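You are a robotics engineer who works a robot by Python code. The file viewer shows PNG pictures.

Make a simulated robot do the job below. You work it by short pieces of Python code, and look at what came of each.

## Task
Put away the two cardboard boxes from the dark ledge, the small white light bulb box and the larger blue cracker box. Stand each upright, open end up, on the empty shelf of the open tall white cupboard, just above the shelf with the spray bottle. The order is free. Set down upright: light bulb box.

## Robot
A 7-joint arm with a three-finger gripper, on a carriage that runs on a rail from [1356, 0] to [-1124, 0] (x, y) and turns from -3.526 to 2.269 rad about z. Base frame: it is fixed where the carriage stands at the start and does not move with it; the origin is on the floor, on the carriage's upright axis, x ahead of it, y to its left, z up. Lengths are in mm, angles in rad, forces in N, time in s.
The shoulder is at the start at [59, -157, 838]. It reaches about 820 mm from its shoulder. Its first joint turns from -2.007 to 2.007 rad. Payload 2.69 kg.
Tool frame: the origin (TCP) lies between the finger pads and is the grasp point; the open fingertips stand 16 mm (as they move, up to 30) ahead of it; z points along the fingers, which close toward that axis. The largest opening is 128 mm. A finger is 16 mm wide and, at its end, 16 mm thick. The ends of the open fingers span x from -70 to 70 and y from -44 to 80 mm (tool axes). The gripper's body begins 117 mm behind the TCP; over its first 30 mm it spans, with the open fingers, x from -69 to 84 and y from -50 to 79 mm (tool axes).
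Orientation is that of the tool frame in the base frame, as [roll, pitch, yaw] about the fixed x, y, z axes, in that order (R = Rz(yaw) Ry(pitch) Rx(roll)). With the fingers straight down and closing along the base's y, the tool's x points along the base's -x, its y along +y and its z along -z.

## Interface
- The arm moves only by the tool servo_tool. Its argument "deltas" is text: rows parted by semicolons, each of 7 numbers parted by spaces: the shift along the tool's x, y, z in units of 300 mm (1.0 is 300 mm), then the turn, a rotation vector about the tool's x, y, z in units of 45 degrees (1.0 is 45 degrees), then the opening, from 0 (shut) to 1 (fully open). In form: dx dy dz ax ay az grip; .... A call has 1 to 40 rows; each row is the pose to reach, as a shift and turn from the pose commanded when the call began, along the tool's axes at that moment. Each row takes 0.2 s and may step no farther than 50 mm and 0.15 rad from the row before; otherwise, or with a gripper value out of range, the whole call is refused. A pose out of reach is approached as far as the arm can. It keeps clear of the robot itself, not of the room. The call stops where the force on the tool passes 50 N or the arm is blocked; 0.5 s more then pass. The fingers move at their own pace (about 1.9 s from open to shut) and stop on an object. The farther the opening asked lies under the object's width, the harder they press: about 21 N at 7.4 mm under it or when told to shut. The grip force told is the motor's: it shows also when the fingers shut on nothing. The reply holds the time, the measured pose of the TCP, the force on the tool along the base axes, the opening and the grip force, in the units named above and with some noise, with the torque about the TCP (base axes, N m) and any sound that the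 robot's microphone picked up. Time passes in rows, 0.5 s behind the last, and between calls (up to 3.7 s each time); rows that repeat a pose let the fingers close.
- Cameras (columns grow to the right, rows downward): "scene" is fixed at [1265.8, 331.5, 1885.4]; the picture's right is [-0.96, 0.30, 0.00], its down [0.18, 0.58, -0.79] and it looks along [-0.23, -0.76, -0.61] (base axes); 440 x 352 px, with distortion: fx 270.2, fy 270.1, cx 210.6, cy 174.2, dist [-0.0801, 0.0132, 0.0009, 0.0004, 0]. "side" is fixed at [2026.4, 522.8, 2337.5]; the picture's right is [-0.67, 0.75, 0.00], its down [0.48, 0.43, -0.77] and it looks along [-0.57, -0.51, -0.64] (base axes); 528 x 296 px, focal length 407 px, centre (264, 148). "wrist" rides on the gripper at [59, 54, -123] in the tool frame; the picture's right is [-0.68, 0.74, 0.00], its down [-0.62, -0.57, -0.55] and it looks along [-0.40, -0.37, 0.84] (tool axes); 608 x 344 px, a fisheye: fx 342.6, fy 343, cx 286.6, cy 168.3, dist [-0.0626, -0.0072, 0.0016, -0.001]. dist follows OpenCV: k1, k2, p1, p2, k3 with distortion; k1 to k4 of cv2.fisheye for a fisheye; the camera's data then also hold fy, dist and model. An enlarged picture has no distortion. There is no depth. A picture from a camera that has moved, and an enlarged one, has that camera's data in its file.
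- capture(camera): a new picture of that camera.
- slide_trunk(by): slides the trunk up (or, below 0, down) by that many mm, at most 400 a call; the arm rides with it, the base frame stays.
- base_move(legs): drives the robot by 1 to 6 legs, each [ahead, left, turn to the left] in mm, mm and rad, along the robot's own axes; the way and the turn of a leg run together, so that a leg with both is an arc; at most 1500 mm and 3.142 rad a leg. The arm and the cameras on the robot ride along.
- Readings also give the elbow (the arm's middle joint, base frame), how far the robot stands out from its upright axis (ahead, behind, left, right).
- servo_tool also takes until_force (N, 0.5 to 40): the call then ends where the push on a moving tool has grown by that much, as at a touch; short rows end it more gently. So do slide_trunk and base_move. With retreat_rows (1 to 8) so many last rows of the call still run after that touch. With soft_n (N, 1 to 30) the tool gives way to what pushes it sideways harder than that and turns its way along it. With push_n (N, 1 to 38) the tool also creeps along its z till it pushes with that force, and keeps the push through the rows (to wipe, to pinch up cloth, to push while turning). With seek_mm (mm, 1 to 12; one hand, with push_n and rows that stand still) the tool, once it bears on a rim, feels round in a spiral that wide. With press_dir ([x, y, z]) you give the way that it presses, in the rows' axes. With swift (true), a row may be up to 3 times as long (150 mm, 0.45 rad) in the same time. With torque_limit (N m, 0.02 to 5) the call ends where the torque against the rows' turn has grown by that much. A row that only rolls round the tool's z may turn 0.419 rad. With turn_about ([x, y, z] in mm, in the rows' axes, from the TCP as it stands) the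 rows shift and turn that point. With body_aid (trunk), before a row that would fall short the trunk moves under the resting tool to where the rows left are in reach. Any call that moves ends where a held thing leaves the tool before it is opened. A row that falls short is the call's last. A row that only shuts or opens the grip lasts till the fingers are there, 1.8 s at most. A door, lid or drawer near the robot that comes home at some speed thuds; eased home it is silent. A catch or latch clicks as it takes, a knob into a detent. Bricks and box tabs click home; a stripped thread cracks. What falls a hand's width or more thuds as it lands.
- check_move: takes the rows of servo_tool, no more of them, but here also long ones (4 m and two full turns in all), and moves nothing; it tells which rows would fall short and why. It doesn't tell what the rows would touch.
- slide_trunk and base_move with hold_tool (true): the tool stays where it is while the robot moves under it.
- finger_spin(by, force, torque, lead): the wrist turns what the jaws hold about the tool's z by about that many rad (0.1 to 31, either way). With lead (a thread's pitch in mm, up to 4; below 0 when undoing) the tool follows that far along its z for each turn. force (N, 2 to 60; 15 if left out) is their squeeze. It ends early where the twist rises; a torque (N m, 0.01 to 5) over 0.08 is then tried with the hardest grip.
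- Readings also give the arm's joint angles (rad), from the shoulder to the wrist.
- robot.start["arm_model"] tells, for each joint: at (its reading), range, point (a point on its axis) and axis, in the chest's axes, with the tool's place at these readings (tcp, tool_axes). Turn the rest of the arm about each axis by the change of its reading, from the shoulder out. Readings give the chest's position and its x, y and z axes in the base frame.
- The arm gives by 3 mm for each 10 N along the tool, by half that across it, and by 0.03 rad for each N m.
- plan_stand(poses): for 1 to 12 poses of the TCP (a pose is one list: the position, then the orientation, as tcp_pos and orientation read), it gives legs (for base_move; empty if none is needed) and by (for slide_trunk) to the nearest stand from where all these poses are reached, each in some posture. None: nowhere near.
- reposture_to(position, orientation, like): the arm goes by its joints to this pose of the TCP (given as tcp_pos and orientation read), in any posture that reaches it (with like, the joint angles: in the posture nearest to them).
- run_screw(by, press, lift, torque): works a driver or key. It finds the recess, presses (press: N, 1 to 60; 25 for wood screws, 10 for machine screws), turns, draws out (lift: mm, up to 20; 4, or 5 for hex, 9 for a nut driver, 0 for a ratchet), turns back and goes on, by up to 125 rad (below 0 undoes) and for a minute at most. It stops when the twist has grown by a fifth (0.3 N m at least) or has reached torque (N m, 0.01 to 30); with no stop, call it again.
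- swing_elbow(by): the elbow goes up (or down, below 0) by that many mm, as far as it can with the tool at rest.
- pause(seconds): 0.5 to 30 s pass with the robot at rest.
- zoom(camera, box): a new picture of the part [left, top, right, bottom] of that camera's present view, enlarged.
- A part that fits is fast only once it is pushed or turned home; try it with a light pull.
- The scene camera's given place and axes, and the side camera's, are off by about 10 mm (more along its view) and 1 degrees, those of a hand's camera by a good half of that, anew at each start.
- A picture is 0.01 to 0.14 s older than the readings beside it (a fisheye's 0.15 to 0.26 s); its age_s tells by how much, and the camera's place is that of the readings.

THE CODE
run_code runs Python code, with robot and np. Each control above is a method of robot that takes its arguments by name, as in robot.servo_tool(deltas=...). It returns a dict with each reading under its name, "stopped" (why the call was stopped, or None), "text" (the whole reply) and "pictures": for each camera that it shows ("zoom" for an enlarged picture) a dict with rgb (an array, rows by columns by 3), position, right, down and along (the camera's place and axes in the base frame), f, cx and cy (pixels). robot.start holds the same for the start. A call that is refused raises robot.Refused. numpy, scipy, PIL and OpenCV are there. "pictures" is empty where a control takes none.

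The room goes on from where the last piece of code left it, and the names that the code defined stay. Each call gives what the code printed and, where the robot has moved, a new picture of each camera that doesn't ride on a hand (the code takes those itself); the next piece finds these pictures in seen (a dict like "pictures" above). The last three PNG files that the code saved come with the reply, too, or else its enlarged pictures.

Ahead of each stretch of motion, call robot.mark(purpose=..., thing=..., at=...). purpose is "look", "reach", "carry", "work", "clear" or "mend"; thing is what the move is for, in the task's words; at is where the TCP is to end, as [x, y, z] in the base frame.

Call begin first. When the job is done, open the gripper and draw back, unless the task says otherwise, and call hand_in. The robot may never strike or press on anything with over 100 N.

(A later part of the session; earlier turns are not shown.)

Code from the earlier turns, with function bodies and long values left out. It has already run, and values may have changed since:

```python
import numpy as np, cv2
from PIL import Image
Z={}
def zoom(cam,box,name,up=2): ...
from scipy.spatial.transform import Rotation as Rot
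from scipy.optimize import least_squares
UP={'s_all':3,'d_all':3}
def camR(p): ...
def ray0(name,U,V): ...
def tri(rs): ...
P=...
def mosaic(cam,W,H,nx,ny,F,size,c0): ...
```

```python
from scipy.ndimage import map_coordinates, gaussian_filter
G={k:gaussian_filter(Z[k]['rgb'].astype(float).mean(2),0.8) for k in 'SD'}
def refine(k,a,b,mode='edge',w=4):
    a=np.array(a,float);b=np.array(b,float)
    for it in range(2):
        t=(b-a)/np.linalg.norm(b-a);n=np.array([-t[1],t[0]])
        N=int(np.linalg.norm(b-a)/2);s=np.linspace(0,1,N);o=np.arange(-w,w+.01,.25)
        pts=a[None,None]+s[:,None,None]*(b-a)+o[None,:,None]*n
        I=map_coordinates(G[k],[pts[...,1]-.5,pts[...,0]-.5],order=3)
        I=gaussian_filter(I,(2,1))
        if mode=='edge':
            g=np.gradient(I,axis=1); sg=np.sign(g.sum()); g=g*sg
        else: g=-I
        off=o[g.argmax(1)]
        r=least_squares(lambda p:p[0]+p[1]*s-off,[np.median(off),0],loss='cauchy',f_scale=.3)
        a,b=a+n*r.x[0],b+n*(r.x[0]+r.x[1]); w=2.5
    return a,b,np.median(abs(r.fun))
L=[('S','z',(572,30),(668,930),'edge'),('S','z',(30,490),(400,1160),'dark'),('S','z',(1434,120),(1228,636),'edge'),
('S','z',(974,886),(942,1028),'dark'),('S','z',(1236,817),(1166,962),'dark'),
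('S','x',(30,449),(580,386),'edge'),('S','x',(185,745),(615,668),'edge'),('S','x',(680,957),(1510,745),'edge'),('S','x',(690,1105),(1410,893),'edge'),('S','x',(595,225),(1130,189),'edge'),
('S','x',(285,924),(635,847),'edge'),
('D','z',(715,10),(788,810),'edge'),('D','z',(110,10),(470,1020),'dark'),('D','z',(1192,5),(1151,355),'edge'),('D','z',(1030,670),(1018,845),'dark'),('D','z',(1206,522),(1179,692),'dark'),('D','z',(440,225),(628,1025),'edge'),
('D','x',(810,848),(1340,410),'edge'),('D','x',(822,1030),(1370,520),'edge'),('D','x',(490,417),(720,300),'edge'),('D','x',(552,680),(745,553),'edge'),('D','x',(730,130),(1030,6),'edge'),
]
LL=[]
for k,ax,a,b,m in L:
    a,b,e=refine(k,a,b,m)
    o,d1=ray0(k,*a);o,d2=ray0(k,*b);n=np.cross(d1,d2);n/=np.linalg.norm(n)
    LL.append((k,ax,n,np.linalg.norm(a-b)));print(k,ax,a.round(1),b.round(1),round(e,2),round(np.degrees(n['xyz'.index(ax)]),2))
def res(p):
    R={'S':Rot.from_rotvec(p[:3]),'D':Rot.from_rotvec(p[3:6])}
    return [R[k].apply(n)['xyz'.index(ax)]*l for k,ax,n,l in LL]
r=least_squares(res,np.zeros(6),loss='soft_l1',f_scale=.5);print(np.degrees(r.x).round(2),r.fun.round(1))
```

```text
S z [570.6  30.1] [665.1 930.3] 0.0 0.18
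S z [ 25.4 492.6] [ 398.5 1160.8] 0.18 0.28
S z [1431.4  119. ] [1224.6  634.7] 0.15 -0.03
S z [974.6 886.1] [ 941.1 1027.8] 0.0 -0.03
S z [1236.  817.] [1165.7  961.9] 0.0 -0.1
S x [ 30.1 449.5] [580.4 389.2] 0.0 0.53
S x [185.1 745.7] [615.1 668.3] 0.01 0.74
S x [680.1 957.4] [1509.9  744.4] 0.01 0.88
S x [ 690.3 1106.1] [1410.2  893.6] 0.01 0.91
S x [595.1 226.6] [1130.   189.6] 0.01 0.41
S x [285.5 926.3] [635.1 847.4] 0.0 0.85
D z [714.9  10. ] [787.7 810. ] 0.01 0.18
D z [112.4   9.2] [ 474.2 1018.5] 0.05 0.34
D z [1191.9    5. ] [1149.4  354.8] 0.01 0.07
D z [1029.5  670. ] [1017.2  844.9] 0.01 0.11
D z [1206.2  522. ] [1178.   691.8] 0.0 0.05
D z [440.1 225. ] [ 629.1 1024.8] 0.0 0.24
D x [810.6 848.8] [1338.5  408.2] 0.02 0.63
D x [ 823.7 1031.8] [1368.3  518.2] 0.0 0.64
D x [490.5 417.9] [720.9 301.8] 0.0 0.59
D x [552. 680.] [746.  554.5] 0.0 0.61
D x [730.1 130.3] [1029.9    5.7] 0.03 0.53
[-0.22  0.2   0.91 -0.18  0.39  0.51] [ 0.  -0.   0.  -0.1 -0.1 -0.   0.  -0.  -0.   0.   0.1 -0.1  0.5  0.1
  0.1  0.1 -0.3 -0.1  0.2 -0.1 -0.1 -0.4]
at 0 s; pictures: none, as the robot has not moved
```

```python
def camk(name): return 'S' if name[0] in 'sS' else 'D'
P.pop('dk_br');P.pop('door1_t');P.pop('door1_b');P.pop('ledge_fl');P.pop('dk_fr');P.pop('tis')
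P.update({'dk_fr':[('S',1048,549),('D',1020,324)],'dk_br':[('S',982,484),('D',917,277)],
'door1_t':[('S',975.5,882),('D',1030,665)],'door1_b':[('S',940.5,1032),('D',1017,849)],
'door2_t':[('S',1237.5,814),('D',1206.5,519)],'door2_b':[('S',1164,966),('D',1177.5,696)],
'ledge_fl':[('S',671,948),('D',806,838)],'tis':[('S',323,290),('D',500,298)],'cloth':[('S',522,842),('D',655,781)],
'red':[('S',537,882),('D',631,844)],'tv':[('S',1226,641),('D',1150,359)]})
for a,b,m in [((1150,1035),(1305,828),'edge'),((1283,1035),(1420,893),'edge')]:
    print(refine('D',a,b,m,6))
tcp0=np.array([54.6,-393.2,865.0])
known={'f1':tcp0+[62.4,-36,-14],'f2':tcp0+[-62.4,-36,-14],'f3':tcp0+[0,72,-14]}
names=list(P)
def rayp(p,name,U,V):
    o,d=ray0(name,U,V);i=0 if camk(name)=='S' else 6
    return o+p[i+3:i+6],Rot.from_rotvec(p[i:i+3]).apply(d)
def res2(p):
    out=[]
    R={'S':Rot.from_rotvec(p[:3]),'D':Rot.from_rotvec(p[6:9])}
    ax_={'x':np.array([np.cos(p[12]),np.sin(p[12]),0]),'z':np.array([0,0,1.])}
    out+=[R[k].apply(n)@ax_[ax]*l/0.3 for k,ax,n,l in LL]
    for k in names:
        rs=[rayp(p,*o) for o in P[k]]
        X=known[k] if k in known else tri(rs)[0]
        for o,d in rs: out+=list(np.cross(X-o,d)/2.)
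    out+=list(p[3:6]/10)+list(p[9:12]/10)+[p[12]/0.005]
    return np.array(out)
r=least_squares(res2,np.zeros(13),loss='soft_l1',x_scale=[.001]*3+[1]*3+[.001]*3+[1]*3+[.001]);CAL=r.x
print(np.degrees(CAL[[0,1,2,6,7,8,12]]).round(2),CAL[3:6].round(1),CAL[9:12].round(1))
def ray(name,U,V): return rayp(CAL,name,U,V)
def onplane(r,ax,val):
    o,d=r;return o+d*(val-o[ax])/d[ax]
for k,v in P.items():
    X,e=tri([ray(*o) for o in v]);print(k,X.round(),e, known.get(k,''))
```

```text
(array([1155.22833633, 1038.88274146]), array([1304.23394752,  827.40745426]), np.float64(1.0128080953728988))
(array([1279.0852507 , 1031.20219231]), array([1420.34711709,  893.24222881]), np.float64(1.1486607111085116))
[-0.22  0.2   0.79 -0.13  0.35  0.42 -0.12] [-9.2 -2.   7.2] [ 1.7  5.  -2.9]
b_bot_tf [ 942. -602.  684.] [0.1, 0.1] 
b_bot_bf [ 941. -603.  627.] [0.1, 0.1] 
b_fl_tf [ 823. -617.  679.] [0.5, 0.5] 
b_fl_tb [ 825. -663.  677.] [0.2, 0.2] 
b_sun [ 915. -603.  647.] [0.1, 0.1] 
c_bot [ 751. -571.  624.] [0.2, 0.2] 
c_t1 [ 749. -574.  752.] [0.3, 0.3] 
c_t2 [ 766. -621.  748.] [0.3, 0.3] 
c_t3 [ 608. -689.  753.] [0.2, 0.2] 
c_t4 [ 586. -649.  750.] [1.1, 1.1] 
c_lab1 [ 753. -572.  709.] [0.4, 0.4] 
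c_lab2 [ 772. -618.  707.] [0.1, 0.1] 
sh_fr [1179. -535. 1193.] [0.3, 0.3] 
sh_br [1180. -880. 1198.] [0.8, 0.8] 
up_fr [1179. -535. 1554.] [0.1, 0.1] 
up_br [1177. -889. 1553.] [0.5, 0.5] 
spk_knob [1010. -597.  645.] [0.3, 0.3] 
spk_c [1011. -597.  710.] [0.2, 0.2] 
f1 [ 120. -428.  853.] [0.6, 0.6] [ 117.  -429.2  851. ]
f2 [  -7. -428.  851.] [0.6, 0.6] [  -7.8 -429.2  851. ]
f3 [  63. -318.  858.] [0.2, 0.2] [  54.6 -321.2  851. ]
elb [ 130. -150. 1162.] [0.4, 0.4] 
dot [  96. -301. 1173.] [0.8, 0.8] 
dk_fr [ 527. -632. 1172.] [0.8, 0.8] 
dk_br [ 515. -858. 1161.] [0.1, 0.1] 
door1_t [ 615. -502.  579.] [0.5, 0.5] 
door1_b [ 610. -506.   63.] [0.1, 0.1] 
door2_t [  57. -510.  565.] [1.3, 1.3] 
door2_b [  81. -494.   91.] [1.3, 1.3] 
ledge_fl [1157. -494.  626.] [0.3, 0.3] 
tis [1407. -592. 1626.] [8.5, 8.5] 
cloth [1346. -572.  858.] [0.6, 0.6] 
red [1347. -664.  645.] [0.1, 0.1] 
tv [  54. -682.  857.] [1.1, 1.1]
at 0 s; pictures: none, as the robot has not moved
```

```python
def pp(n,X): print(n,np.round(X))
pp('shelf fl',onplane(ray('S',177,735),2,1193));pp('shelf bl',onplane(ray('S',228,566),2,1193))
pp('shelf br',onplane(ray('S',584,517),2,1193));pp('shelf fr',onplane(ray('S',619,657),2,1193))
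pp('shelf lower edge',onplane(ray('S',615,668.3),1,-535));pp('up lower edge',onplane(ray('S',580.4,389.2),1,-535))
pp('side front outer',onplane(ray('S',620,500),0,1160));pp('side D',onplane(ray('D',751.3,410),0,1160))
pp('hinge gap',tri([ray('S',25.4,492.6),ray('D',300,532)])[0])
# plane intersections for vertical lines
def vline(a,b):
    A=[];B=[]
    for o,d in(a,b):
        n=np.array([d[1],-d[0]]);A.append(n);B.append(n@o[:2])
    return np.linalg.solve(A,B)
pp('hinge line',vline(ray('S',25.4,492.6),ray('D',112.4,9.2)))
pp('right side line',vline(ray('S',570.6,30.1),ray('D',714.9,10)))
for zt in (1900,1950,2000,2050,2100): print(zt,[onplane(ray('D',*q),2,zt).round() for q in[(402,231),(438,219),(200,0),(135,0)]])
pp('dark shelf low',onplane(ray('S',1043,579),1,-632));pp('dark shelf left',onplane(ray('S',633,613),2,1172))
pp('wall',onplane(ray('S',800,748),2,625));pp('wall',onplane(ray('D',900,533),2,625))
# speaker
for q in [(120,190),(290,153),(348,295),(168,325)]: pp('spk top',onplane(ray('s_bulb',*q),2,775))
pp('spk',tri([ray('s_bulb',168,325),ray('d_bulb',355,325)])[0]);pp('spk',tri([ray('s_bulb',286,153),ray('d_bulb',345,147)])[0]);pp('spk',tri([ray('s_bulb',347,295),ray('d_bulb',483,238)])[0])
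for q in [(172,558),(347,520)]: pp('spk bot',onplane(ray('s_bulb',*q),2,625))
# bulb box
for q in [(400,420),(357,332),(530,280),(582,360)]: pp('bulb top',onplane(ray('s_bulb',*q),2,684))
for q in [(400,498),(566,452),(357,410)]: pp('bulb bot',onplane(ray('s_bulb',*q),2,626))
for q in [(345,583),(264,520),(603,395)]: pp('cr bot',onplane(ray('s_crack',*q),2,625))
for q in [(853,257),(748,236)]: pp('cr bot',onplane(ray('d_bulb',*q),2,625))
for q in [(366,450),(274,398),(626,262)]: pp('cr fold',onplane(ray('s_crack',*q),2,717))
zoom('scene',[208,218,244,250],'s_b2');zoom('side',[236,178,266,210],'d_b2')
```

```text
shelf fl [1669. -536. 1193.]
shelf bl [1672. -886. 1193.]
shelf br [1177. -881. 1193.]
shelf fr [1180. -534. 1193.]
shelf lower edge [1187. -535. 1176.]
up lower edge [1186. -535. 1537.]
side front outer [1160. -525. 1413.]
side D [1160. -528. 1386.]
hinge gap [1681. -540. 1505.]
hinge line [1682. -532.]
right side line [1160. -528.]
1900 [array([1646., -267., 1900.]), array([1622., -264., 1900.]), array([1535., -762., 1900.]), array([1573., -803., 1900.])]
1950 [array([1690., -175., 1950.]), array([1669., -173., 1950.]), array([1592., -613., 1950.]), array([1626., -650., 1950.])]
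2000 [array([1734.,  -84., 2000.]), array([1715.,  -82., 2000.]), array([1649., -465., 2000.]), array([1678., -496., 2000.])]
2050 [array([1778.,    7., 2050.]), array([1762.,    9., 2050.]), array([1705., -317., 2050.]), array([1730., -343., 2050.])]
2100 [array([1822.,   99., 2100.]), array([1809.,  100., 2100.]), array([1762., -168., 2100.]), array([1783., -190., 2100.])]
dark shelf low [ 523. -632. 1118.]
dark shelf left [1145. -647. 1172.]
wall [ 822. -856.  625.]
wall [ 546. -873.  625.]
spk top [1048. -691.  775.]
spk top [ 969. -692.  775.]
spk top [ 967. -604.  775.]
spk top [1047. -609.  775.]
spk [1049. -600.  786.]
spk [ 972. -687.  781.]
spk [ 969. -602.  778.]
spk bot [1051. -602.  625.]
spk bot [ 968. -599.  625.]
bulb top [ 943. -602.  684.]
bulb top [ 946. -657.  684.]
bulb top [ 858. -664.  684.]
bulb top [ 851. -612.  684.]
bulb bot [ 941. -604.  626.]
bulb bot [ 858. -607.  626.]
bulb bot [ 945. -658.  626.]
cr bot [ 751. -571.  625.]
cr bot [ 774. -616.  625.]
cr bot [ 581. -642.  625.]
cr bot [ 751. -570.  625.]
cr bot [ 775. -618.  625.]
cr fold [ 749. -572.  717.]
cr fold [ 778. -613.  717.]
cr fold [ 582. -645.  717.]
s_b2 {'f': 2916.5, 'cx': 53.0, 'cy': -473.7} (351, 440, 3)
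d_b2 {'f': 3761.3, 'cx': 384.2, 'cy': -277.5} (296, 528, 3)
at 0 s; pictures: s_b2.png, d_b2.png
```

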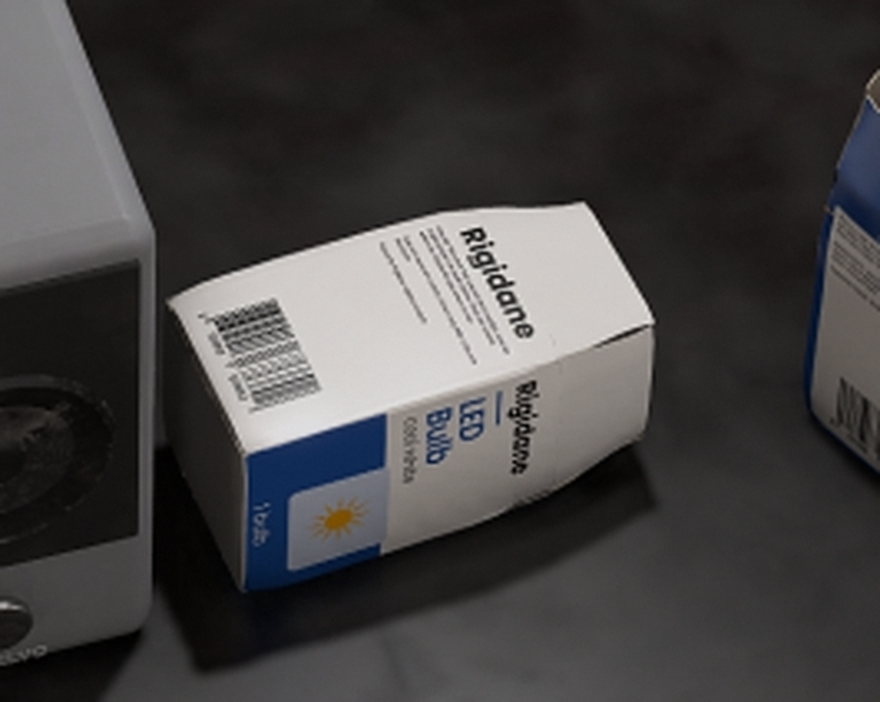

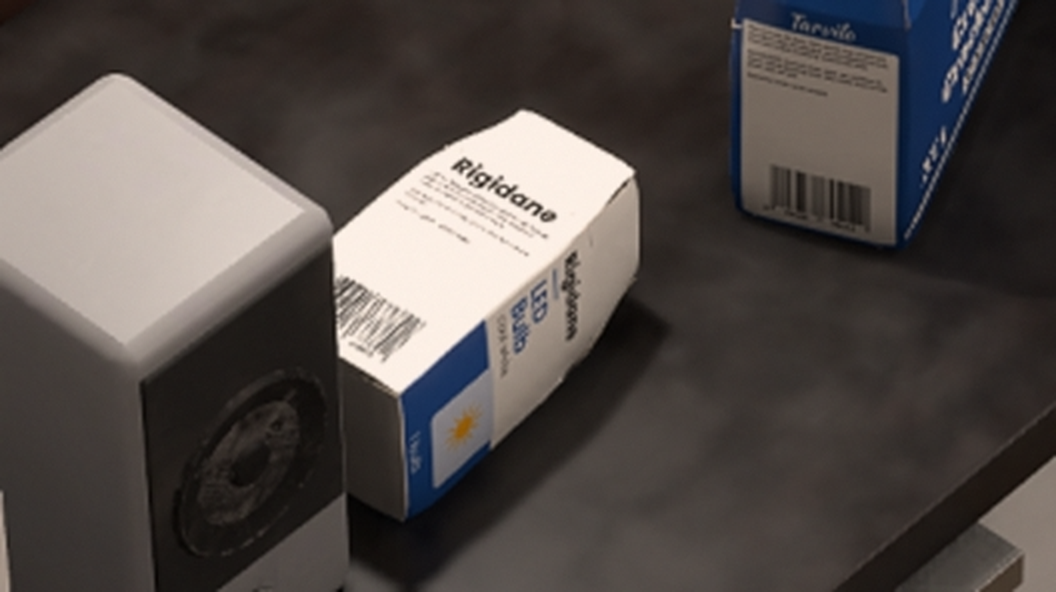

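```python
zoom('side',[345,95,392,130],'d_h2');zoom('scene',[362,182,408,222],'s_h2')
def toolplane(r,ang):
    o,d=r; rad=np.array([-np.cos(ang),np.sin(ang),0]) # tool angle -> base
    n=np.cross(rad,[0,0,1]);t=((tcp0-o)@n)/(d@n);X=o+t*d-tcp0
    return round(X@rad,1),round(-X[2],1)
a1=np.radians(210);a3=np.radians(90)
for n,q in [('base',(360,345)),('j1',(298,420)),('j2',(290,479)),('tip',(291,526))]: print('f1',n,toolplane(ray('d_hand',*q),a1))
for n,q in [('base',(490,355)),('j1',(527,448)),('j2',(513,503)),('tip',(492,551))]: print('f3',n,toolplane(ray('d_hand',*q),a3))
for n,q in [('base',(268,390)),('j1',(173,447)),('j2',(148,497)),('tip',(137,546))]: print('f1s',n,toolplane(ray('s_hand',*q),a1))
w=robot.capture(camera='wrist')['pictures']['wrist']
print(np.round(w['position'],1))
```

```text
d_h2 {'f': 3438.9, 'cx': -619.8, 'cy': 448.2} (296, 528, 3)
s_h2 {'f': 2259.2, 'cx': -1291.6, 'cy': -66.1} (351, 440, 3)
f1 base (np.float64(45.5), np.float64(-112.1))
f1 j1 (np.float64(79.9), np.float64(-63.7))
f1 j2 (np.float64(78.1), np.float64(-18.7))
f1 tip (np.float64(71.3), np.float64(19.0))
f3 base (np.float64(43.9), np.float64(-115.3))
f3 j1 (np.float64(80.0), np.float64(-63.4))
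f3 j2 (np.float64(78.8), np.float64(-21.5))
f3 tip (np.float64(72.2), np.float64(18.6))
f1s base (np.float64(45.5), np.float64(-113.4))
f1s j1 (np.float64(78.5), np.float64(-61.3))
f1s j2 (np.float64(78.3), np.float64(-20.2))
f1s tip (np.float64(71.0), np.float64(19.8))
[  -3.9 -339.6  988.5]
at 0 s; pictures: d_h2.png, s_h2.png
```

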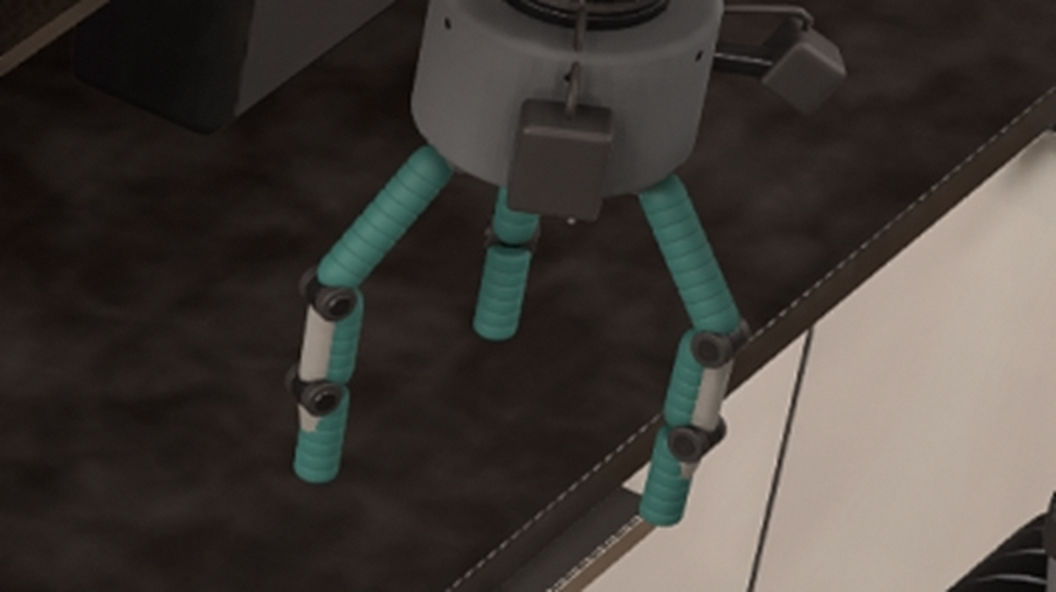

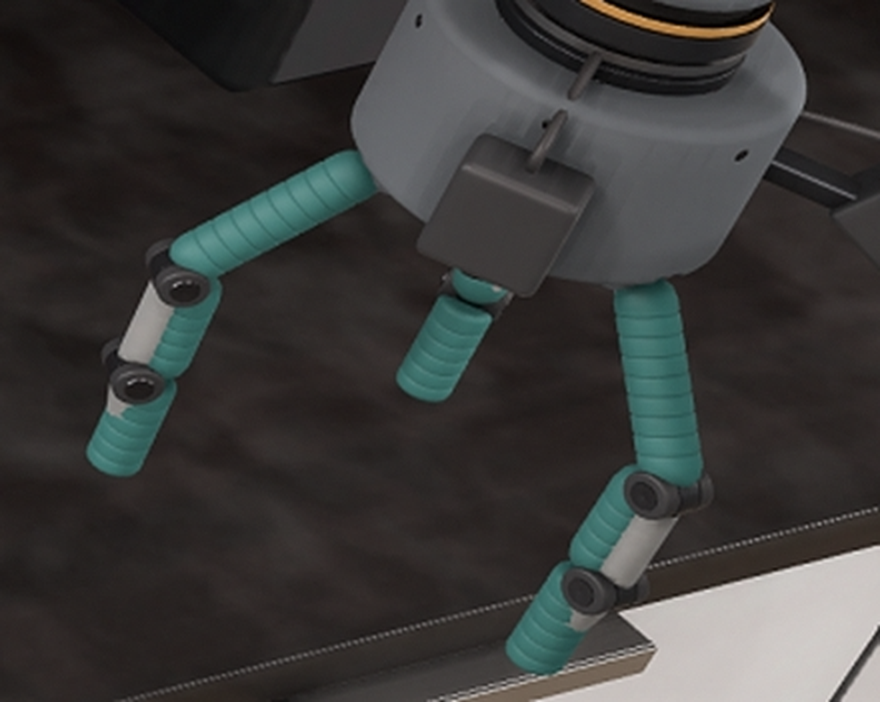

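```python
AM=robot.start['arm_model'];q0=np.array(AM['at']);RG=np.array(AM['range'])
PT=np.array(AM['point']);AX=np.array(AM['axis']);AX/=np.linalg.norm(AX,axis=1)[:,None]
def fk(q,chest):
    R=np.eye(3);t=np.array(chest,float);pts=[];axs=[]
    for i in range(7):
        pts.append(R@PT[i]+t);axs.append(R@AX[i])
        Ri=Rot.from_rotvec(AX[i]*(q[i]-q0[i])).as_matrix()
        t=t+R@(PT[i]-Ri@PT[i]);R=R@Ri
    return R@np.array(AM['tcp'])+t,R@np.array(AM['tool_axes']).T,np.array(pts),np.array(axs)
def ik(q,chest,p,R):
    q=q.copy()
    for it in range(60):
        pp_,Rr,pts,axs=fk(q,chest)
        e=np.r_[(p-pp_)/300,Rot.from_matrix(R@Rr.T).as_rotvec()]
        if np.linalg.norm(e)<1e-4:break
        J=np.vstack([np.cross(axs,pp_-pts).T/300,axs.T])
        dq=J.T@np.linalg.solve(J@J.T+1e-4*np.eye(6),e)
        q=np.clip(q+np.clip(dq,-.2,.2),RG[:,0],RG[:,1])
    return q,np.linalg.norm(e)*300
K=np.array([0,0,1.])
def Rtilt(yaw,al):
    s=np.array([np.cos(yaw),np.sin(yaw),0]);z=-(s*np.sin(al)+K*np.cos(al));x=-s*np.cos(al)+K*np.sin(al)
    return np.array([x,np.cross(z,x),z]).T
from scipy.spatial.transform import Slerp
yawc=np.radians(22.7);sC=np.array([np.cos(yawc),np.sin(yawc),0]);nC=np.cross(K,sC)
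cC=np.array([677.5,-629.5,625.]);Rc=Rtilt(yawc,np.pi/4);Rcp=Rtilt(np.pi/2,np.pi/4)
gC=cC+15*sC-11.3*nC+65*K
Rb=Rtilt(np.radians(94.5),0);gB=np.array([853,-637,668.])
Rbp=np.array([[1,0,0],[0,0,1],[0,-1,0.]]).T
def sim(q,chest,A,B,n=12):
    sl=Slerp([0,1],Rot.from_matrix([A[1],B[1]]));em=0
    for t in np.linspace(0,1,n+1)[1:]:
        q,e=ik(q,chest,A[0]+(B[0]-A[0])*t,sl(t).as_matrix());em=max(em,e)
    f=fk(q,chest);print(B[0].round(),'q',q.round(2),'err',round(em,1),'elb',f[2][3].round(),'wr',f[2][5].round());return q
for X in (880,920):
    ch=np.array([X,0,857.6]);q=q0.copy();cur=fk(q,ch)[:2]
    A=lambda *a:np.array(a,float)
    for st in [(gC+[40,20,120],Rc),(gC,Rc),(gC+[20,30,90],Rc),(A(1310,-380,880),Rcp),400,(A(1310,-650,1258),Rcp),(A(1310,-420,1290),Rcp),-350,(gB+[0,0,100],Rb),(gB,Rb),(gB+[0,50,90],Rb),(A(1300,-430,950),Rbp),350,(A(1460,-630,1284),Rbp)]:
        if np.isscalar(st): ch=ch+K*st;cur=(cur[0]+K*st,cur[1]);continue
        q=sim(q,ch,cur,st);cur=st
    print()
```

```text
[ 736. -614.  810.] q [ 1.58  0.04  0.48  1.63 -1.24  1.05 -1.73] err 0.0 elb [ 930. -320. 1097.] wr [ 918. -538. 1008.]
[ 696. -634.  690.] q [ 1.63  0.07  0.77  1.66 -1.47  0.81 -1.3 ] err 0.0 elb [ 901. -379. 1040.] wr [ 878. -558.  888.]
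[ 716. -604.  780.] q [ 1.61  0.06  0.49  1.74 -1.3   0.93 -1.57] err 0.0 elb [ 918. -323. 1094.] wr [ 898. -528.  978.]
[1310. -380.  880.] q [ 0.69 -0.37  0.    2.   -1.23  1.23 -1.8 ] err 0.0 elb [1095. -111. 1145.] wr [1310. -182. 1078.]
[1310. -650. 1258.] q [ 1.   -0.16  0.61  1.18 -0.95  0.98 -2.34] err 0.0 elb [1153. -277. 1473.] wr [1310. -452. 1456.]
[1310. -420. 1290.] q [ 0.75 -0.33  0.05  1.9  -1.19  1.18 -1.9 ] err 0.0 elb [1101. -128. 1542.] wr [1310. -222. 1488.]
[ 853. -637.  768.] q [ 1.95 -0.35  0.97  0.71 -0.54  1.75 -3.  ] err 239.3 elb [ 871. -403. 1040.] wr [ 862. -638. 1048.]
[ 853. -637.  668.] q [ 1.95 -0.42  1.07  0.94 -0.38  1.34 -3.  ] err 229.6 elb [ 891. -414. 1015.] wr [ 899. -640.  948.]
[ 853. -587.  758.] q [ 1.95 -0.48  0.73  1.25 -0.39  1.37 -3.  ] err 172.0 elb [ 902. -362. 1098.] wr [ 923. -589. 1038.]
[1300. -430.  950.] q [ 1.24 -1.24  0.51  2.15 -2.19  1.91 -2.66] err 120.2 elb [1162. -149. 1141.] wr [1300. -150.  950.]
[1460. -630. 1284.] q [ 1.   -0.53  1.05  1.04 -2.21  1.38 -2.96] err 0.0 elb [1264. -251. 1370.] wr [1460. -350. 1284.]

[ 736. -614.  810.] q [ 1.64  0.06  0.49  1.61 -1.22  0.99 -1.77] err 0.0 elb [ 947. -321. 1095.] wr [ 918. -538. 1008.]
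[ 696. -634.  690.] q [ 1.68  0.09  0.78  1.62 -1.47  0.76 -1.34] err 0.0 elb [ 916. -379. 1037.] wr [ 878. -558.  888.]
[ 716. -604.  780.] q [ 1.66  0.09  0.51  1.71 -1.29  0.87 -1.62] err 0.0 elb [ 935. -324. 1091.] wr [ 898. -528.  978.]
[1310. -380.  880.] q [ 0.7  -0.34 -0.12  2.14 -1.22  1.18 -1.8 ] err 0.0 elb [1099. -101. 1147.] wr [1310. -182. 1078.]
[1310. -650. 1258.] q [ 1.06 -0.17  0.51  1.36 -0.94  0.87 -2.29] err 0.0 elb [1164. -270. 1491.] wr [1310. -452. 1456.]
[1310. -420. 1290.] q [ 0.78 -0.31 -0.06  2.03 -1.18  1.13 -1.9 ] err 0.0 elb [1107. -118. 1546.] wr [1310. -222. 1488.]
[ 853. -637.  768.] q [ 1.95 -0.27  1.01  0.64 -0.56  1.8  -3.  ] err 268.3 elb [ 892. -405. 1031.] wr [ 866. -639. 1048.]
[ 853. -637.  668.] q [ 1.95 -0.37  1.09  0.9  -0.38  1.36 -3.  ] err 256.6 elb [ 916. -416. 1010.] wr [ 912. -643.  948.]
[ 853. -587.  758.] q [ 1.95 -0.43  0.74  1.23 -0.39  1.38 -3.  ] err 193.8 elb [ 930. -365. 1096.] wr [ 940. -593. 1038.]
[1300. -430.  950.] q [ 1.24 -1.24  0.43  2.34 -2.19  1.91 -2.56] err 143.5 elb [1182. -149. 1154.] wr [1300. -150.  950.]
[1460. -630. 1284.] q [ 1.09 -0.61  0.94  1.29 -2.28  1.42 -2.83] err 0.0 elb [1277. -255. 1399.] wr [1460. -350. 1284.]
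at 0 s; pictures: none, as the robot has not moved
```

```python
Rz120=Rot.from_euler('z',120,degrees=True).as_matrix()
Rb=Rtilt(np.radians(94.5),0)@Rz120
Rbp=np.array([[1,0,0],[0,0,1],[0,-1,0.]]).T@Rz120
for X in (860,890):
    ch=np.array([X,0,857.6]);q=q0.copy();cur=fk(q,ch)[:2]
    for st in [(gC+[40,20,120],Rc),(gC,Rc),(gC+[20,30,90],Rc),(A(1310,-380,880),Rcp),400,(A(1310,-650,1258),Rcp),(A(1310,-420,1290),Rcp),-300,(gB+[0,0,100],Rb),(gB,Rb),(gB+[0,50,90],Rb),(A(1300,-430,1000),Rbp),300,(A(1450,-630,1284),Rbp),(A(1450,-480,1290),Rbp)]:
        if np.isscalar(st): ch=ch+K*st;cur=(cur[0]+K*st,cur[1]);continue
        q=sim(q,ch,cur,st);cur=st
    print()
def eul(R): return list(Rot.from_matrix(R).as_euler('xyz'))
print(robot.plan_stand(poses=[list(gC)+eul(Rc),list(gB)+eul(Rb)])['text'])
print(robot.plan_stand(poses=[list(gC)+eul(Rc),list(gB)+eul(Rb),[1310,-650,1258]+eul(Rcp),[1450,-630,1284]+eul(Rbp)])['text'])
```

```text
[ 736. -614.  810.] q [ 1.55  0.03  0.47  1.63 -1.24  1.08 -1.71] err 0.0 elb [ 921. -319. 1097.] wr [ 918. -538. 1008.]
[ 696. -634.  690.] q [ 1.61  0.05  0.76  1.67 -1.46  0.84 -1.29] err 0.0 elb [ 894. -379. 1041.] wr [ 878. -558.  888.]
[ 716. -604.  780.] q [ 1.58  0.05  0.49  1.75 -1.3   0.96 -1.56] err 0.0 elb [ 910. -323. 1094.] wr [ 898. -528.  978.]
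[1310. -380.  880.] q [ 0.68 -0.38  0.07  1.93 -1.23  1.26 -1.8 ] err 0.0 elb [1093. -115. 1142.] wr [1310. -182. 1078.]
[1310. -650. 1258.] q [ 0.97 -0.15  0.67  1.07 -0.95  1.04 -2.37] err 0.0 elb [1149. -280. 1461.] wr [1310. -452. 1456.]
[1310. -420. 1290.] q [ 0.74 -0.34  0.11  1.82 -1.19  1.21 -1.91] err 0.0 elb [1098. -132. 1539.] wr [1310. -222. 1488.]
[ 853. -637.  768.] q [ 1.6   0.09  0.95  0.98 -0.41  1.43 -1.66] err 0.0 elb [ 882. -408. 1097.] wr [ 853. -637. 1048.]
[ 853. -637.  668.] q [ 1.58  0.13  1.11  1.07 -0.31  1.13 -1.57] err 0.0 elb [ 882. -428. 1053.] wr [ 853. -637.  948.]
[ 853. -587.  758.] q [ 1.55  0.18  0.76  1.41 -0.31  1.14 -1.6 ] err 0.0 elb [ 887. -378. 1141.] wr [ 853. -587. 1038.]
[1300. -430. 1000.] q [ 0.11  0.43  0.41  2.38 -2.59  1.67 -0.29] err 0.0 elb [1203.  -92. 1207.] wr [1300. -150. 1000.]
[1450. -630. 1284.] q [ 0.41  0.24  1.03  1.09 -2.28  1.22 -0.73] err 0.0 elb [1276. -220. 1376.] wr [1450. -350. 1284.]
[1450. -480. 1290.] q [ 0.16  0.28  0.79  1.6  -2.34  1.52 -0.63] err 0.0 elb [1282. -121. 1435.] wr [1450. -200. 1290.]

[ 736. -614.  810.] q [ 1.59  0.05  0.48  1.63 -1.23  1.03 -1.74] err 0.0 elb [ 934. -320. 1096.] wr [ 918. -538. 1008.]
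[ 696. -634.  690.] q [ 1.64  0.07  0.77  1.65 -1.47  0.8  -1.31] err 0.0 elb [ 905. -379. 1039.] wr [ 878. -558.  888.]
[ 716. -604.  780.] q [ 1.62  0.07  0.5   1.73 -1.3   0.91 -1.58] err 0.0 elb [ 923. -323. 1093.] wr [ 898. -528.  978.]
[1310. -380.  880.] q [ 0.69 -0.36 -0.03  2.04 -1.23  1.22 -1.8 ] err 0.0 elb [1096. -109. 1146.] wr [1310. -182. 1078.]
[1310. -650. 1258.] q [ 1.02 -0.16  0.58  1.23 -0.95  0.95 -2.32] err 0.0 elb [1156. -275. 1478.] wr [1310. -452. 1456.]
[1310. -420. 1290.] q [ 0.76 -0.33  0.02  1.93 -1.19  1.17 -1.9 ] err 0.0 elb [1102. -126. 1544.] wr [1310. -222. 1488.]
[ 853. -637.  768.] q [ 1.65  0.09  0.97  0.94 -0.42  1.46 -1.72] err 0.0 elb [ 893. -409. 1092.] wr [ 853. -637. 1048.]
[ 853. -637.  668.] q [ 1.62  0.13  1.13  1.03 -0.31  1.15 -1.62] err 0.0 elb [ 892. -427. 1048.] wr [ 853. -637.  948.]
[ 853. -587.  758.] q [ 1.6   0.18  0.78  1.38 -0.31  1.15 -1.65] err 0.0 elb [ 898. -378. 1138.] wr [ 853. -587. 1038.]
[1300. -430. 1000.] q [-0.02  0.69  0.38  2.44 -2.71  1.65 -0.22] err 0.0 elb [1217.  -84. 1211.] wr [1300. -150. 1000.]
[1450. -630. 1284.] q [ 0.32  0.38  0.95  1.26 -2.38  1.2  -0.6 ] err 0.0 elb [1292. -215. 1396.] wr [1450. -350. 1284.]
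[1450. -480. 1290.] q [ 0.05  0.46  0.73  1.72 -2.41  1.49 -0.53] err 0.0 elb [1297. -115. 1448.] wr [1450. -200. 1290.]

legs: [[749.8, 0.2, 0.0]]
by: 100.0
legs: None
by: None
at 0 s; pictures: scene, side
```

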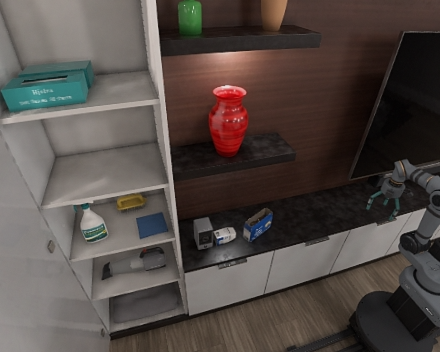

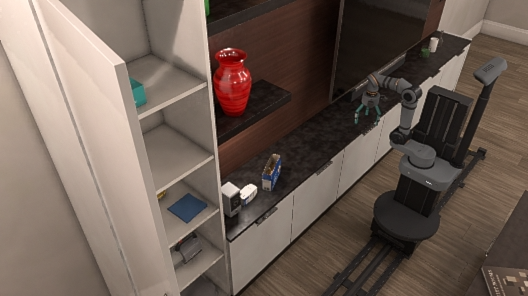

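```python
def show(r):
    print(r['text'])
robot.mark(purpose='reach',thing='blue cracker box',at=[float(v) for v in gC.round()])
r=robot.base_move(legs=[[860,0,0]]);show(r);LAST=r
w=robot.capture(camera='wrist')['pictures']['wrist'];W1=w
Image.fromarray(w['rgb']).resize((1216,688),Image.LANCZOS).save('w1.png')
zoom('scene',[190,190,290,270],'s_h3');zoom('side',[210,110,330,220],'d_h3')
```

```text
time_s: 4.8
tcp_pos: [952.6, -393.6, 865.4]
orientation: [-3.141, -0.001, 3.14]
force: [-0.3, -1.0, -0.4]
wrist_torque: [-0.03, 0.0, -0.02]
opening: 128.1
gripper_force: 0.0
joint angles: [1.58, 0.009, -0.119, 1.848, -0.515, 1.693, -2.101]
elbow: [955.1, -156.8, 1147.5]
trunk travel left (down, up): [-475.0, 515.0]
robot x, y, heading: [897.1, -0.1, -0.0]
stands out: [668.0, 2233.0, 237.0, 450.0]
chest position: [897.3, 0.6, 857.5]
chest axes: [[1.0, -0.0015, 0.0002], [0.0015, 1.0, 0.0001], [-0.0002, -0.0001, 1.0]]
s_h3 {'f': 1161.4, 'cx': 91.3, 'cy': -67.9} (351, 440, 3)
d_h3 {'f': 1094.2, 'cx': 247.9, 'cy': 102.3} (296, 528, 3)
at 5 s; pictures: scene, side, w1.png, s_h3.png, d_h3.png
```

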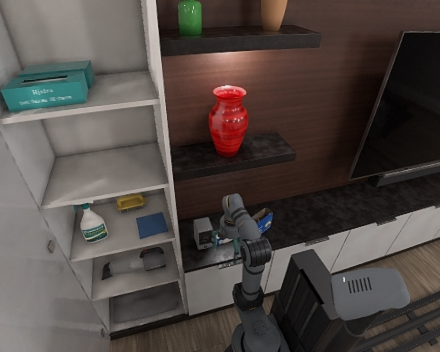

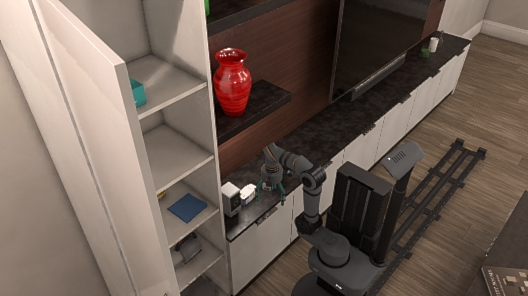

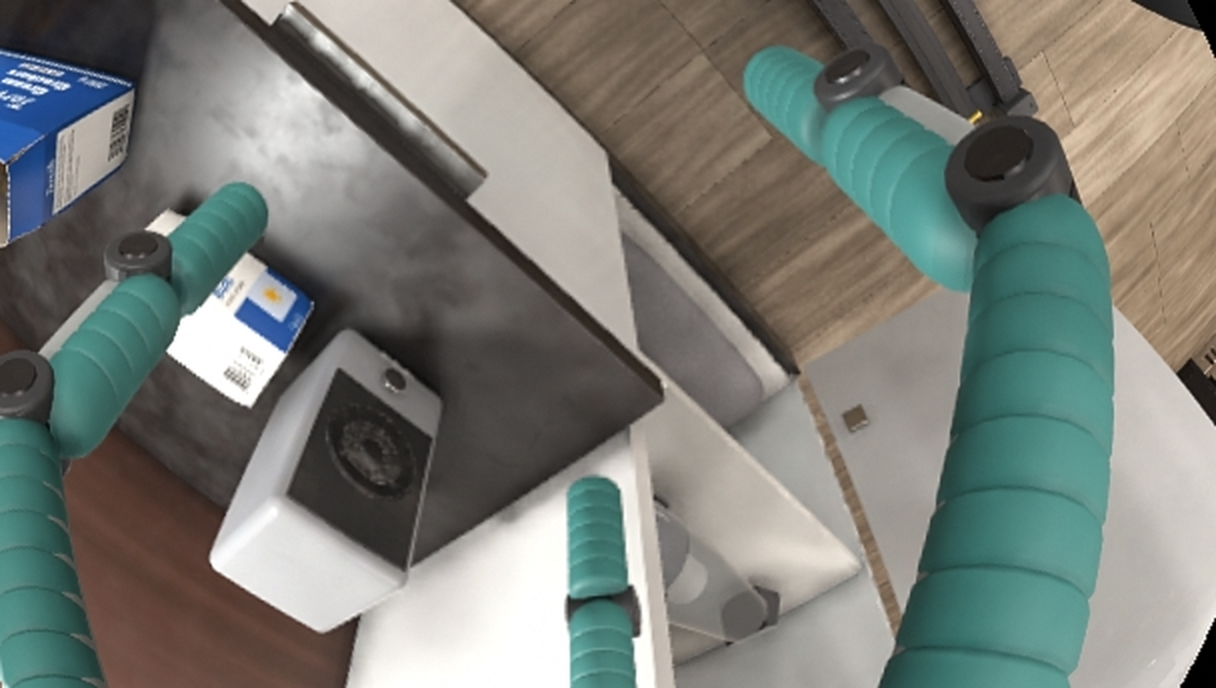

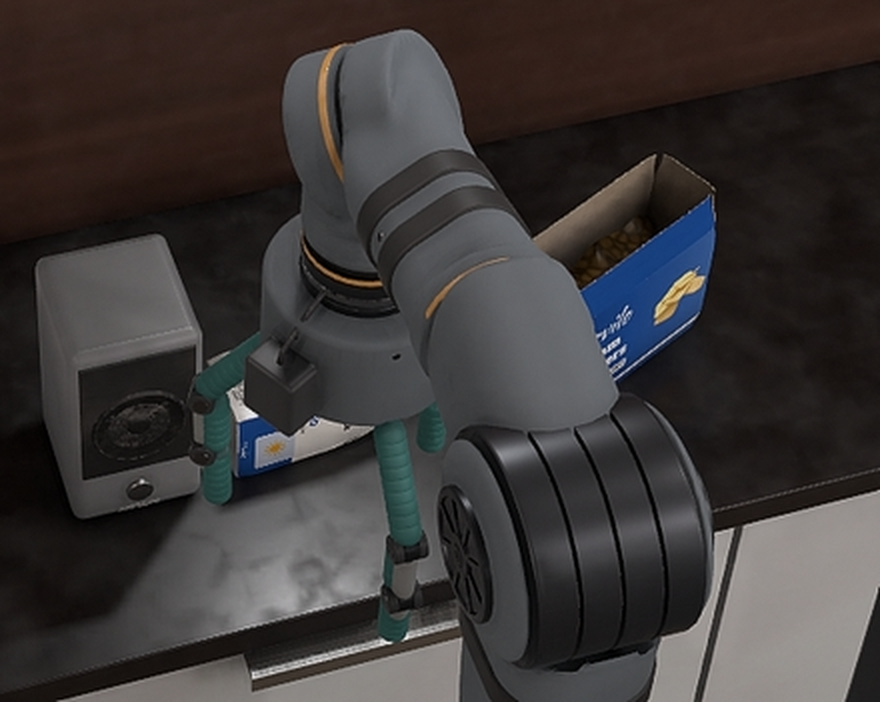

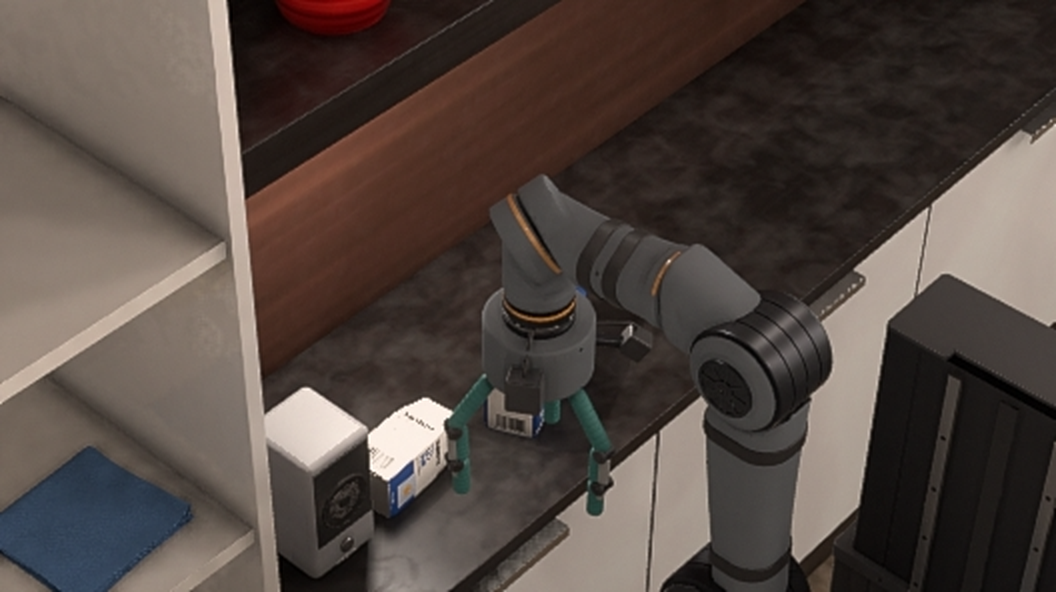

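```python
def pose(r): return np.array(r['tcp_pos'],float),Rot.from_euler('xyz',r['orientation']).as_matrix()
def tipsat(p,R,rho=72,zz=14): return {n:p+R@np.array([rho*np.cos(np.radians(a)),rho*np.sin(np.radians(a)),zz]) for n,a in(('1',210),('2',330),('3',90))}
WP={}
def wray0(w,U,V,up=2):
    Km=np.array([[w['f'],0,w['cx']],[0,w['fy'],w['cy']],[0,0,1]])
    x=cv2.fisheye.undistortPoints(np.array([[[U/up,V/up]]],float),Km,np.array(w['dist'],float))[0,0]
    d=np.array([x[0],x[1],1.]);return d/np.linalg.norm(d)
WP['w1']=(W1,pose(LAST))
def rayp(p,name,U,V):
    if name in WP:
        w=WP[name][0];Rw=camR(w);return w['position']+Rw@p[16:19],Rw@Rot.from_rotvec(p[13:16]).apply(wray0(w,U,V))
    o,d=ray0(name,U,V);i=0 if camk(name)=='S' else 6
    return o+p[i+3:i+6],Rot.from_rotvec(p[i:i+3]).apply(d)
for n,X in tipsat(*pose(LAST)).items(): known['g'+n]=X
P.update({'g1':[('s_h3',218,497),('d_h3',462,488)],'g2':[('s_h3',431,445),('d_h3',553,418)],'g3':[('s_h3',393,634),('d_h3',595,509)]})
for k in('g1','g2','g3'): print(k,tri([ray0(*o) for o in P[k]])[0].round(),tri([rayp(CAL,*o) for o in P[k]])[0].round(),known[k].round())
P.pop('tis',None)
for k,uv in {'b_bot_bf':(314,305),'b_bot_tf':(287,352),'b_sun':(270,295),'spk_knob':(395,379),'c_bot':(134,84),'c_lab1':(59,130),'c_lab2':(53,213),'c_t2':(8,243),'ledge_fl':(662,399)}.items():
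    P[k].append(('w1',)+uv)
    o,d=rayp(np.r_[CAL,np.zeros(6)],'w1',*uv);X=tri([rayp(CAL,*o_) for o_ in P[k][:2]])[0];print(k,(o+d*((X-o)@d)-X).round(1))
def res2(p):
    out=[]
    R={'S':Rot.from_rotvec(p[:3]),'D':Rot.from_rotvec(p[6:9])}
    ax_={'x':np.array([np.cos(p[12]),np.sin(p[12]),0]),'z':np.array([0,0,1.])}
    out+=[R[k].apply(n)@ax_[ax]*l/0.3 for k,ax,n,l in LL]
    for k in P:
        rs=[rayp(p,*o) for o in P[k]]
        X=known[k] if k in known else tri(rs)[0]
        for o,d in rs: out+=list(np.cross(X-o,d)/1.5)
    out+=list(p[3:6]/10)+list(p[9:12]/10)+[p[12]/0.005]+list(p[13:16]/0.008)+list(p[16:19]/4)
    return np.array(out)
def calib(x0):
    global CAL
    CAL=least_squares(res2,x0,loss='soft_l1',x_scale=[.001]*3+[1]*3+[.001]*3+[1]*3+[.001]*4+[1]*3).x
    print(np.degrees(CAL[[0,1,2,6,7,8,12,13,14,15]]).round(2),CAL[3:6].round(1),CAL[9:12].round(1),CAL[16:].round(1))
calib(np.r_[CAL,np.zeros(6)])
for k,v in P.items():
    X,e=tri([ray(*o) for o in v]);print(k,X.round(),e, np.round(known.get(k,0)))
```

```text
g1 [1012. -424.  839.] [1009. -435.  843.] [1015. -430.  851.]
g2 [ 889. -420.  841.] [ 885. -431.  846.] [ 890. -430.  851.]
g3 [ 954. -312.  845.] [ 948. -325.  846.] [ 953. -322.  851.]
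b_bot_bf [-5.6 -3.7  2. ]
b_bot_tf [-6.8 -2.3  1. ]
b_sun [-7.5 -4.5  3.1]
spk_knob [-4.4 -2.1  0. ]
c_bot [-7.9 -2.8  5.1]
c_lab1 [-6.2 -1.7  4.7]
c_lab2 [-5.8 -3.7  6.4]
c_t2 [-3.8 -2.7  5.4]
ledge_fl [-7.1  0.6 -5.3]
[-0.22  0.2   0.75 -0.14  0.36  0.37 -0.16 -0.53  0.55  0.83] [-4.9 -0.9 10.6] [ 5.   5.2 -1.8] [4.9 3.6 1.3]
b_bot_tf [ 945. -602.  686.] [0.7, 0.5, 0.2] 0
b_bot_bf [ 946. -601.  632.] [0.5, 0.4, 0.9] 0
b_fl_tf [ 827. -614.  684.] [0.4, 0.4] 0
b_fl_tb [ 830. -660.  682.] [0.3, 0.3] 0
b_sun [ 918. -603.  650.] [0.9, 0.8, 1.5] 0
c_bot [ 755. -569.  628.] [0.5, 0.2, 0.2] 0
c_t1 [ 754. -572.  757.] [0.5, 0.5] 0
c_t2 [ 770. -618.  753.] [0.7, 0.4, 0.8] 0
c_t3 [ 613. -686.  757.] [0.3, 0.3] 0
c_t4 [ 590. -646.  754.] [1.2, 1.2] 0
c_lab1 [ 756. -570.  712.] [0.9, 0.3, 0.7] 0
c_lab2 [ 777. -615.  713.] [0.4, 0.4, 0.8] 0
sh_fr [1183. -533. 1197.] [0.0, 0.0] 0
sh_br [1184. -876. 1202.] [0.6, 0.6] 0
up_fr [1183. -532. 1558.] [0.5, 0.5] 0
up_br [1181. -885. 1557.] [0.1, 0.1] 0
spk_knob [1014. -594.  651.] [0.5, 0.3, 0.2] 0
spk_c [1015. -594.  715.] [0.3, 0.3] 0
f1 [ 123. -426.  856.] [0.4, 0.4] [ 117. -429.  851.]
f2 [  -5. -427.  854.] [0.5, 0.5] [  -8. -429.  851.]
f3 [  65. -317.  859.] [0.0, 0.0] [  55. -321.  851.]
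elb [ 130. -150. 1163.] [0.1, 0.1] 0
dot [ 101. -299. 1176.] [0.4, 0.4] 0
dk_fr [ 532. -629. 1176.] [1.1, 1.1] 0
dk_br [ 520. -855. 1166.] [0.4, 0.4] 0
door1_t [ 619. -500.  584.] [0.5, 0.5] 0
door1_b [ 615. -504.   69.] [0.3, 0.3] 0
door2_t [  60. -508.  568.] [1.4, 1.4] 0
door2_b [  85. -492.   96.] [1.4, 1.4] 0
ledge_fl [1160. -493.  629.] [0.9, 1.0, 1.5] 0
cloth [1349. -569.  863.] [0.4, 0.4] 0
red [1350. -662.  651.] [0.1, 0.1] 0
tv [  58. -680.  861.] [0.9, 0.9] 0
g1 [1013. -433.  847.] [1.0, 1.0] [1015. -430.  851.]
g2 [ 889. -429.  851.] [0.1, 0.1] [ 890. -430.  851.]
g3 [ 952. -323.  850.] [1.1, 1.1] [ 953. -322.  851.]
at 5 s; pictures: none, as the robot has not moved
```

```python
from scipy.interpolate import PchipInterpolator, CubicSpline
from scipy.ndimage import gaussian_filter1d
CMD=pose(LAST);GRIP=1.0
def mkpath(wps,start=None,g0=None,vmax=40,wmax=0.12,blend=25,ramp=(2.5,2.5),nmin=1):
    """wps: list of (p,R,grip); corners are rounded; returns list of (p,R,g) rows"""
    p0,R0=start or CMD;g0=GRIP if g0 is None else g0
    W=[(p0,R0,g0)]+list(wps);S=[0]
    for a,b in zip(W,W[1:]):
        S.append(S[-1]+max(np.linalg.norm(b[0]-a[0])/vmax,Rot.from_matrix(b[1]@a[1].T).magnitude()/wmax,1e-3))
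    S=np.array(S);u=np.linspace(0,S[-1],800)
    Q=Slerp(S,Rot.from_matrix([w[1] for w in W]))(u).as_quat()
    for i in range(1,len(Q)):
        if Q[i]@Q[i-1]<0:Q[i]*=-1
    X=np.c_[np.array([np.interp(u,S,[w[0][i] for w in W]) for i in range(3)]).T,Q,np.interp(u,S,[w[2] for w in W])]
    sg=min(blend/vmax/(u[1]),190)
    if len(W)>2 and sg>0:
        n=int(4*sg)+1;Xe=np.r_[2*X[0]-X[n:0:-1],X,2*X[-1]-X[-2:-n-2:-1]]
        X=gaussian_filter1d(Xe,sg,axis=0)[n:-n]
    N=max(nmin,int(np.ceil(S[-1]+(ramp[0]+ramp[1])/2)))
    t=(np.arange(N*20)+.5)/20;v=np.minimum(1,np.minimum(t/max(ramp[0],1e-6),(N-t)/max(ramp[1],1e-6)));c=np.cumsum(v)[19::20];c=c/c[-1]*S[-1]
    out=[]
    for s in c:
        x=np.array([np.interp(s,u,X[:,i]) for i in range(8)]);out.append((x[:3],Rot.from_quat(x[3:7]).as_matrix(),float(np.clip(x[7],0,1))))
    out[-1]=W[-1]
    return out
def rows(path,start=None):
    p0,R0=start or CMD
    return '; '.join(' '.join('%.5f'%v for v in np.r_[R0.T@(p-p0)/300,Rot.from_matrix(R0.T@R).as_rotvec()/(np.pi/4),g]) for p,R,g in path)
def go(path,quiet=False,**kw):
    global CMD,GRIP,LAST
    r=robot.servo_tool(deltas=rows(path),**kw);LAST=r
    if r['stopped']: CMD=pose(r)
    else: CMD=(np.array(path[-1][0],float),path[-1][1])
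    GRIP=path[-1][2]
    if not quiet: print(r['text'])
    p,R=pose(r);print('rows',len(path),'err',(p-path[-1][0]).round(1),np.degrees(Rot.from_matrix(R@path[-1][1].T).as_rotvec()).round(2))
    return r
def simpath(path,q=None,ch=None,every=3):
    q=np.array(LAST['joint angles']) if q is None else q;ch=np.array(LAST['chest position']) if ch is None else ch
    for i,(p,R,g) in enumerate(path):
        q,e=ik(q,ch,p,R);f=fk(q,ch)
        if i%every==0 or i==len(path)-1: print(i,p.round(),round(g,2),'q',q.round(2),'e',round(e,1),'elb',f[2][3].round(),'wr',f[2][5].round())
    return q
def wrist(name):
    w=robot.capture(camera='wrist');p=w['pictures']['wrist'];WP[name]=(p,pose(LAST))
    Image.fromarray(p['rgb']).resize((1216,688),Image.LANCZOS).save(name+'.png')
ZL=629.
cC=np.array([682,-627,ZL]);gC=cC+15*sC-11.3*nC+65*K
pre=gC-150*Rc[:,2]
path=mkpath([(pre,Rc,0.88)])
simpath(path);print(robot.check_move(deltas=rows(path))['text'])
robot.mark(purpose='reach',thing='blue cracker box',at=[float(v) for v in gC.round()])
go(path);wrist('w2')
zoom('scene',[205,195,295,267],'s_h4');zoom('side',[225,130,325,210],'d_h4')
```

```text
0 [ 948. -399.  864.] 1.0 q [ 1.57  0.01 -0.1   1.84 -0.53  1.68 -2.1 ] e 0.0 elb [ 957. -162. 1147.] wr [ 955. -398. 1144.]
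3 [ 896. -466.  841.] 0.96 q [ 1.53  0.01  0.07  1.79 -0.72  1.46 -2.  ] e 0.0 elb [ 965. -211. 1142.] wr [ 973. -445. 1110.]
6 [ 834. -545.  815.] 0.91 q [ 1.5   0.02  0.28  1.78 -1.02  1.18 -1.78] e 0.0 elb [ 973. -269. 1124.] wr [ 984. -491. 1046.]
9 [ 798. -591.  800.] 0.88 q [ 1.5   0.03  0.42  1.78 -1.28  1.06 -1.59] e 0.0 elb [ 973. -305. 1106.] wr [ 981. -514.  998.]
every row is in reach
time_s: 7.4
tcp_pos: [797.4, -590.8, 797.1]
orientation: [3.139, -0.785, -2.742]
force: [0.2, 0.9, 0.6]
wrist_torque: [-0.03, -0.01, 0.02]
opening: 113.2
gripper_force: 0.1
joint angles: [1.491, 0.052, 0.421, 1.785, -1.288, 1.049, -1.576]
elbow: [972.7, -304.9, 1107.1]
joints allow a turn about the tool's z of: [4.712, -1.396]
trunk travel left (down, up): [-475.0, 515.0]
robot x, y, heading: [897.4, -0.1, -0.0]
stands out: [667.0, 2233.0, 237.0, 652.0]
chest position: [897.8, 0.6, 857.5]
chest axes: [[1.0, -0.0015, 0.0], [0.0015, 1.0, 0.0001], [0.0, -0.0001, 1.0]]
rows 10 err [-0.6 -0.1 -3. ] [0.11 0.02 0.09]
s_h4 {'f': 1289.0, 'cx': 28.8, 'cy': -99.5} (351, 440, 3)
d_h4 {'f': 1504.5, 'cx': 223.3, 'cy': 66.6} (296, 528, 3)
at 7 s; pictures: scene, side, w2.png, s_h4.png, d_h4.png
```

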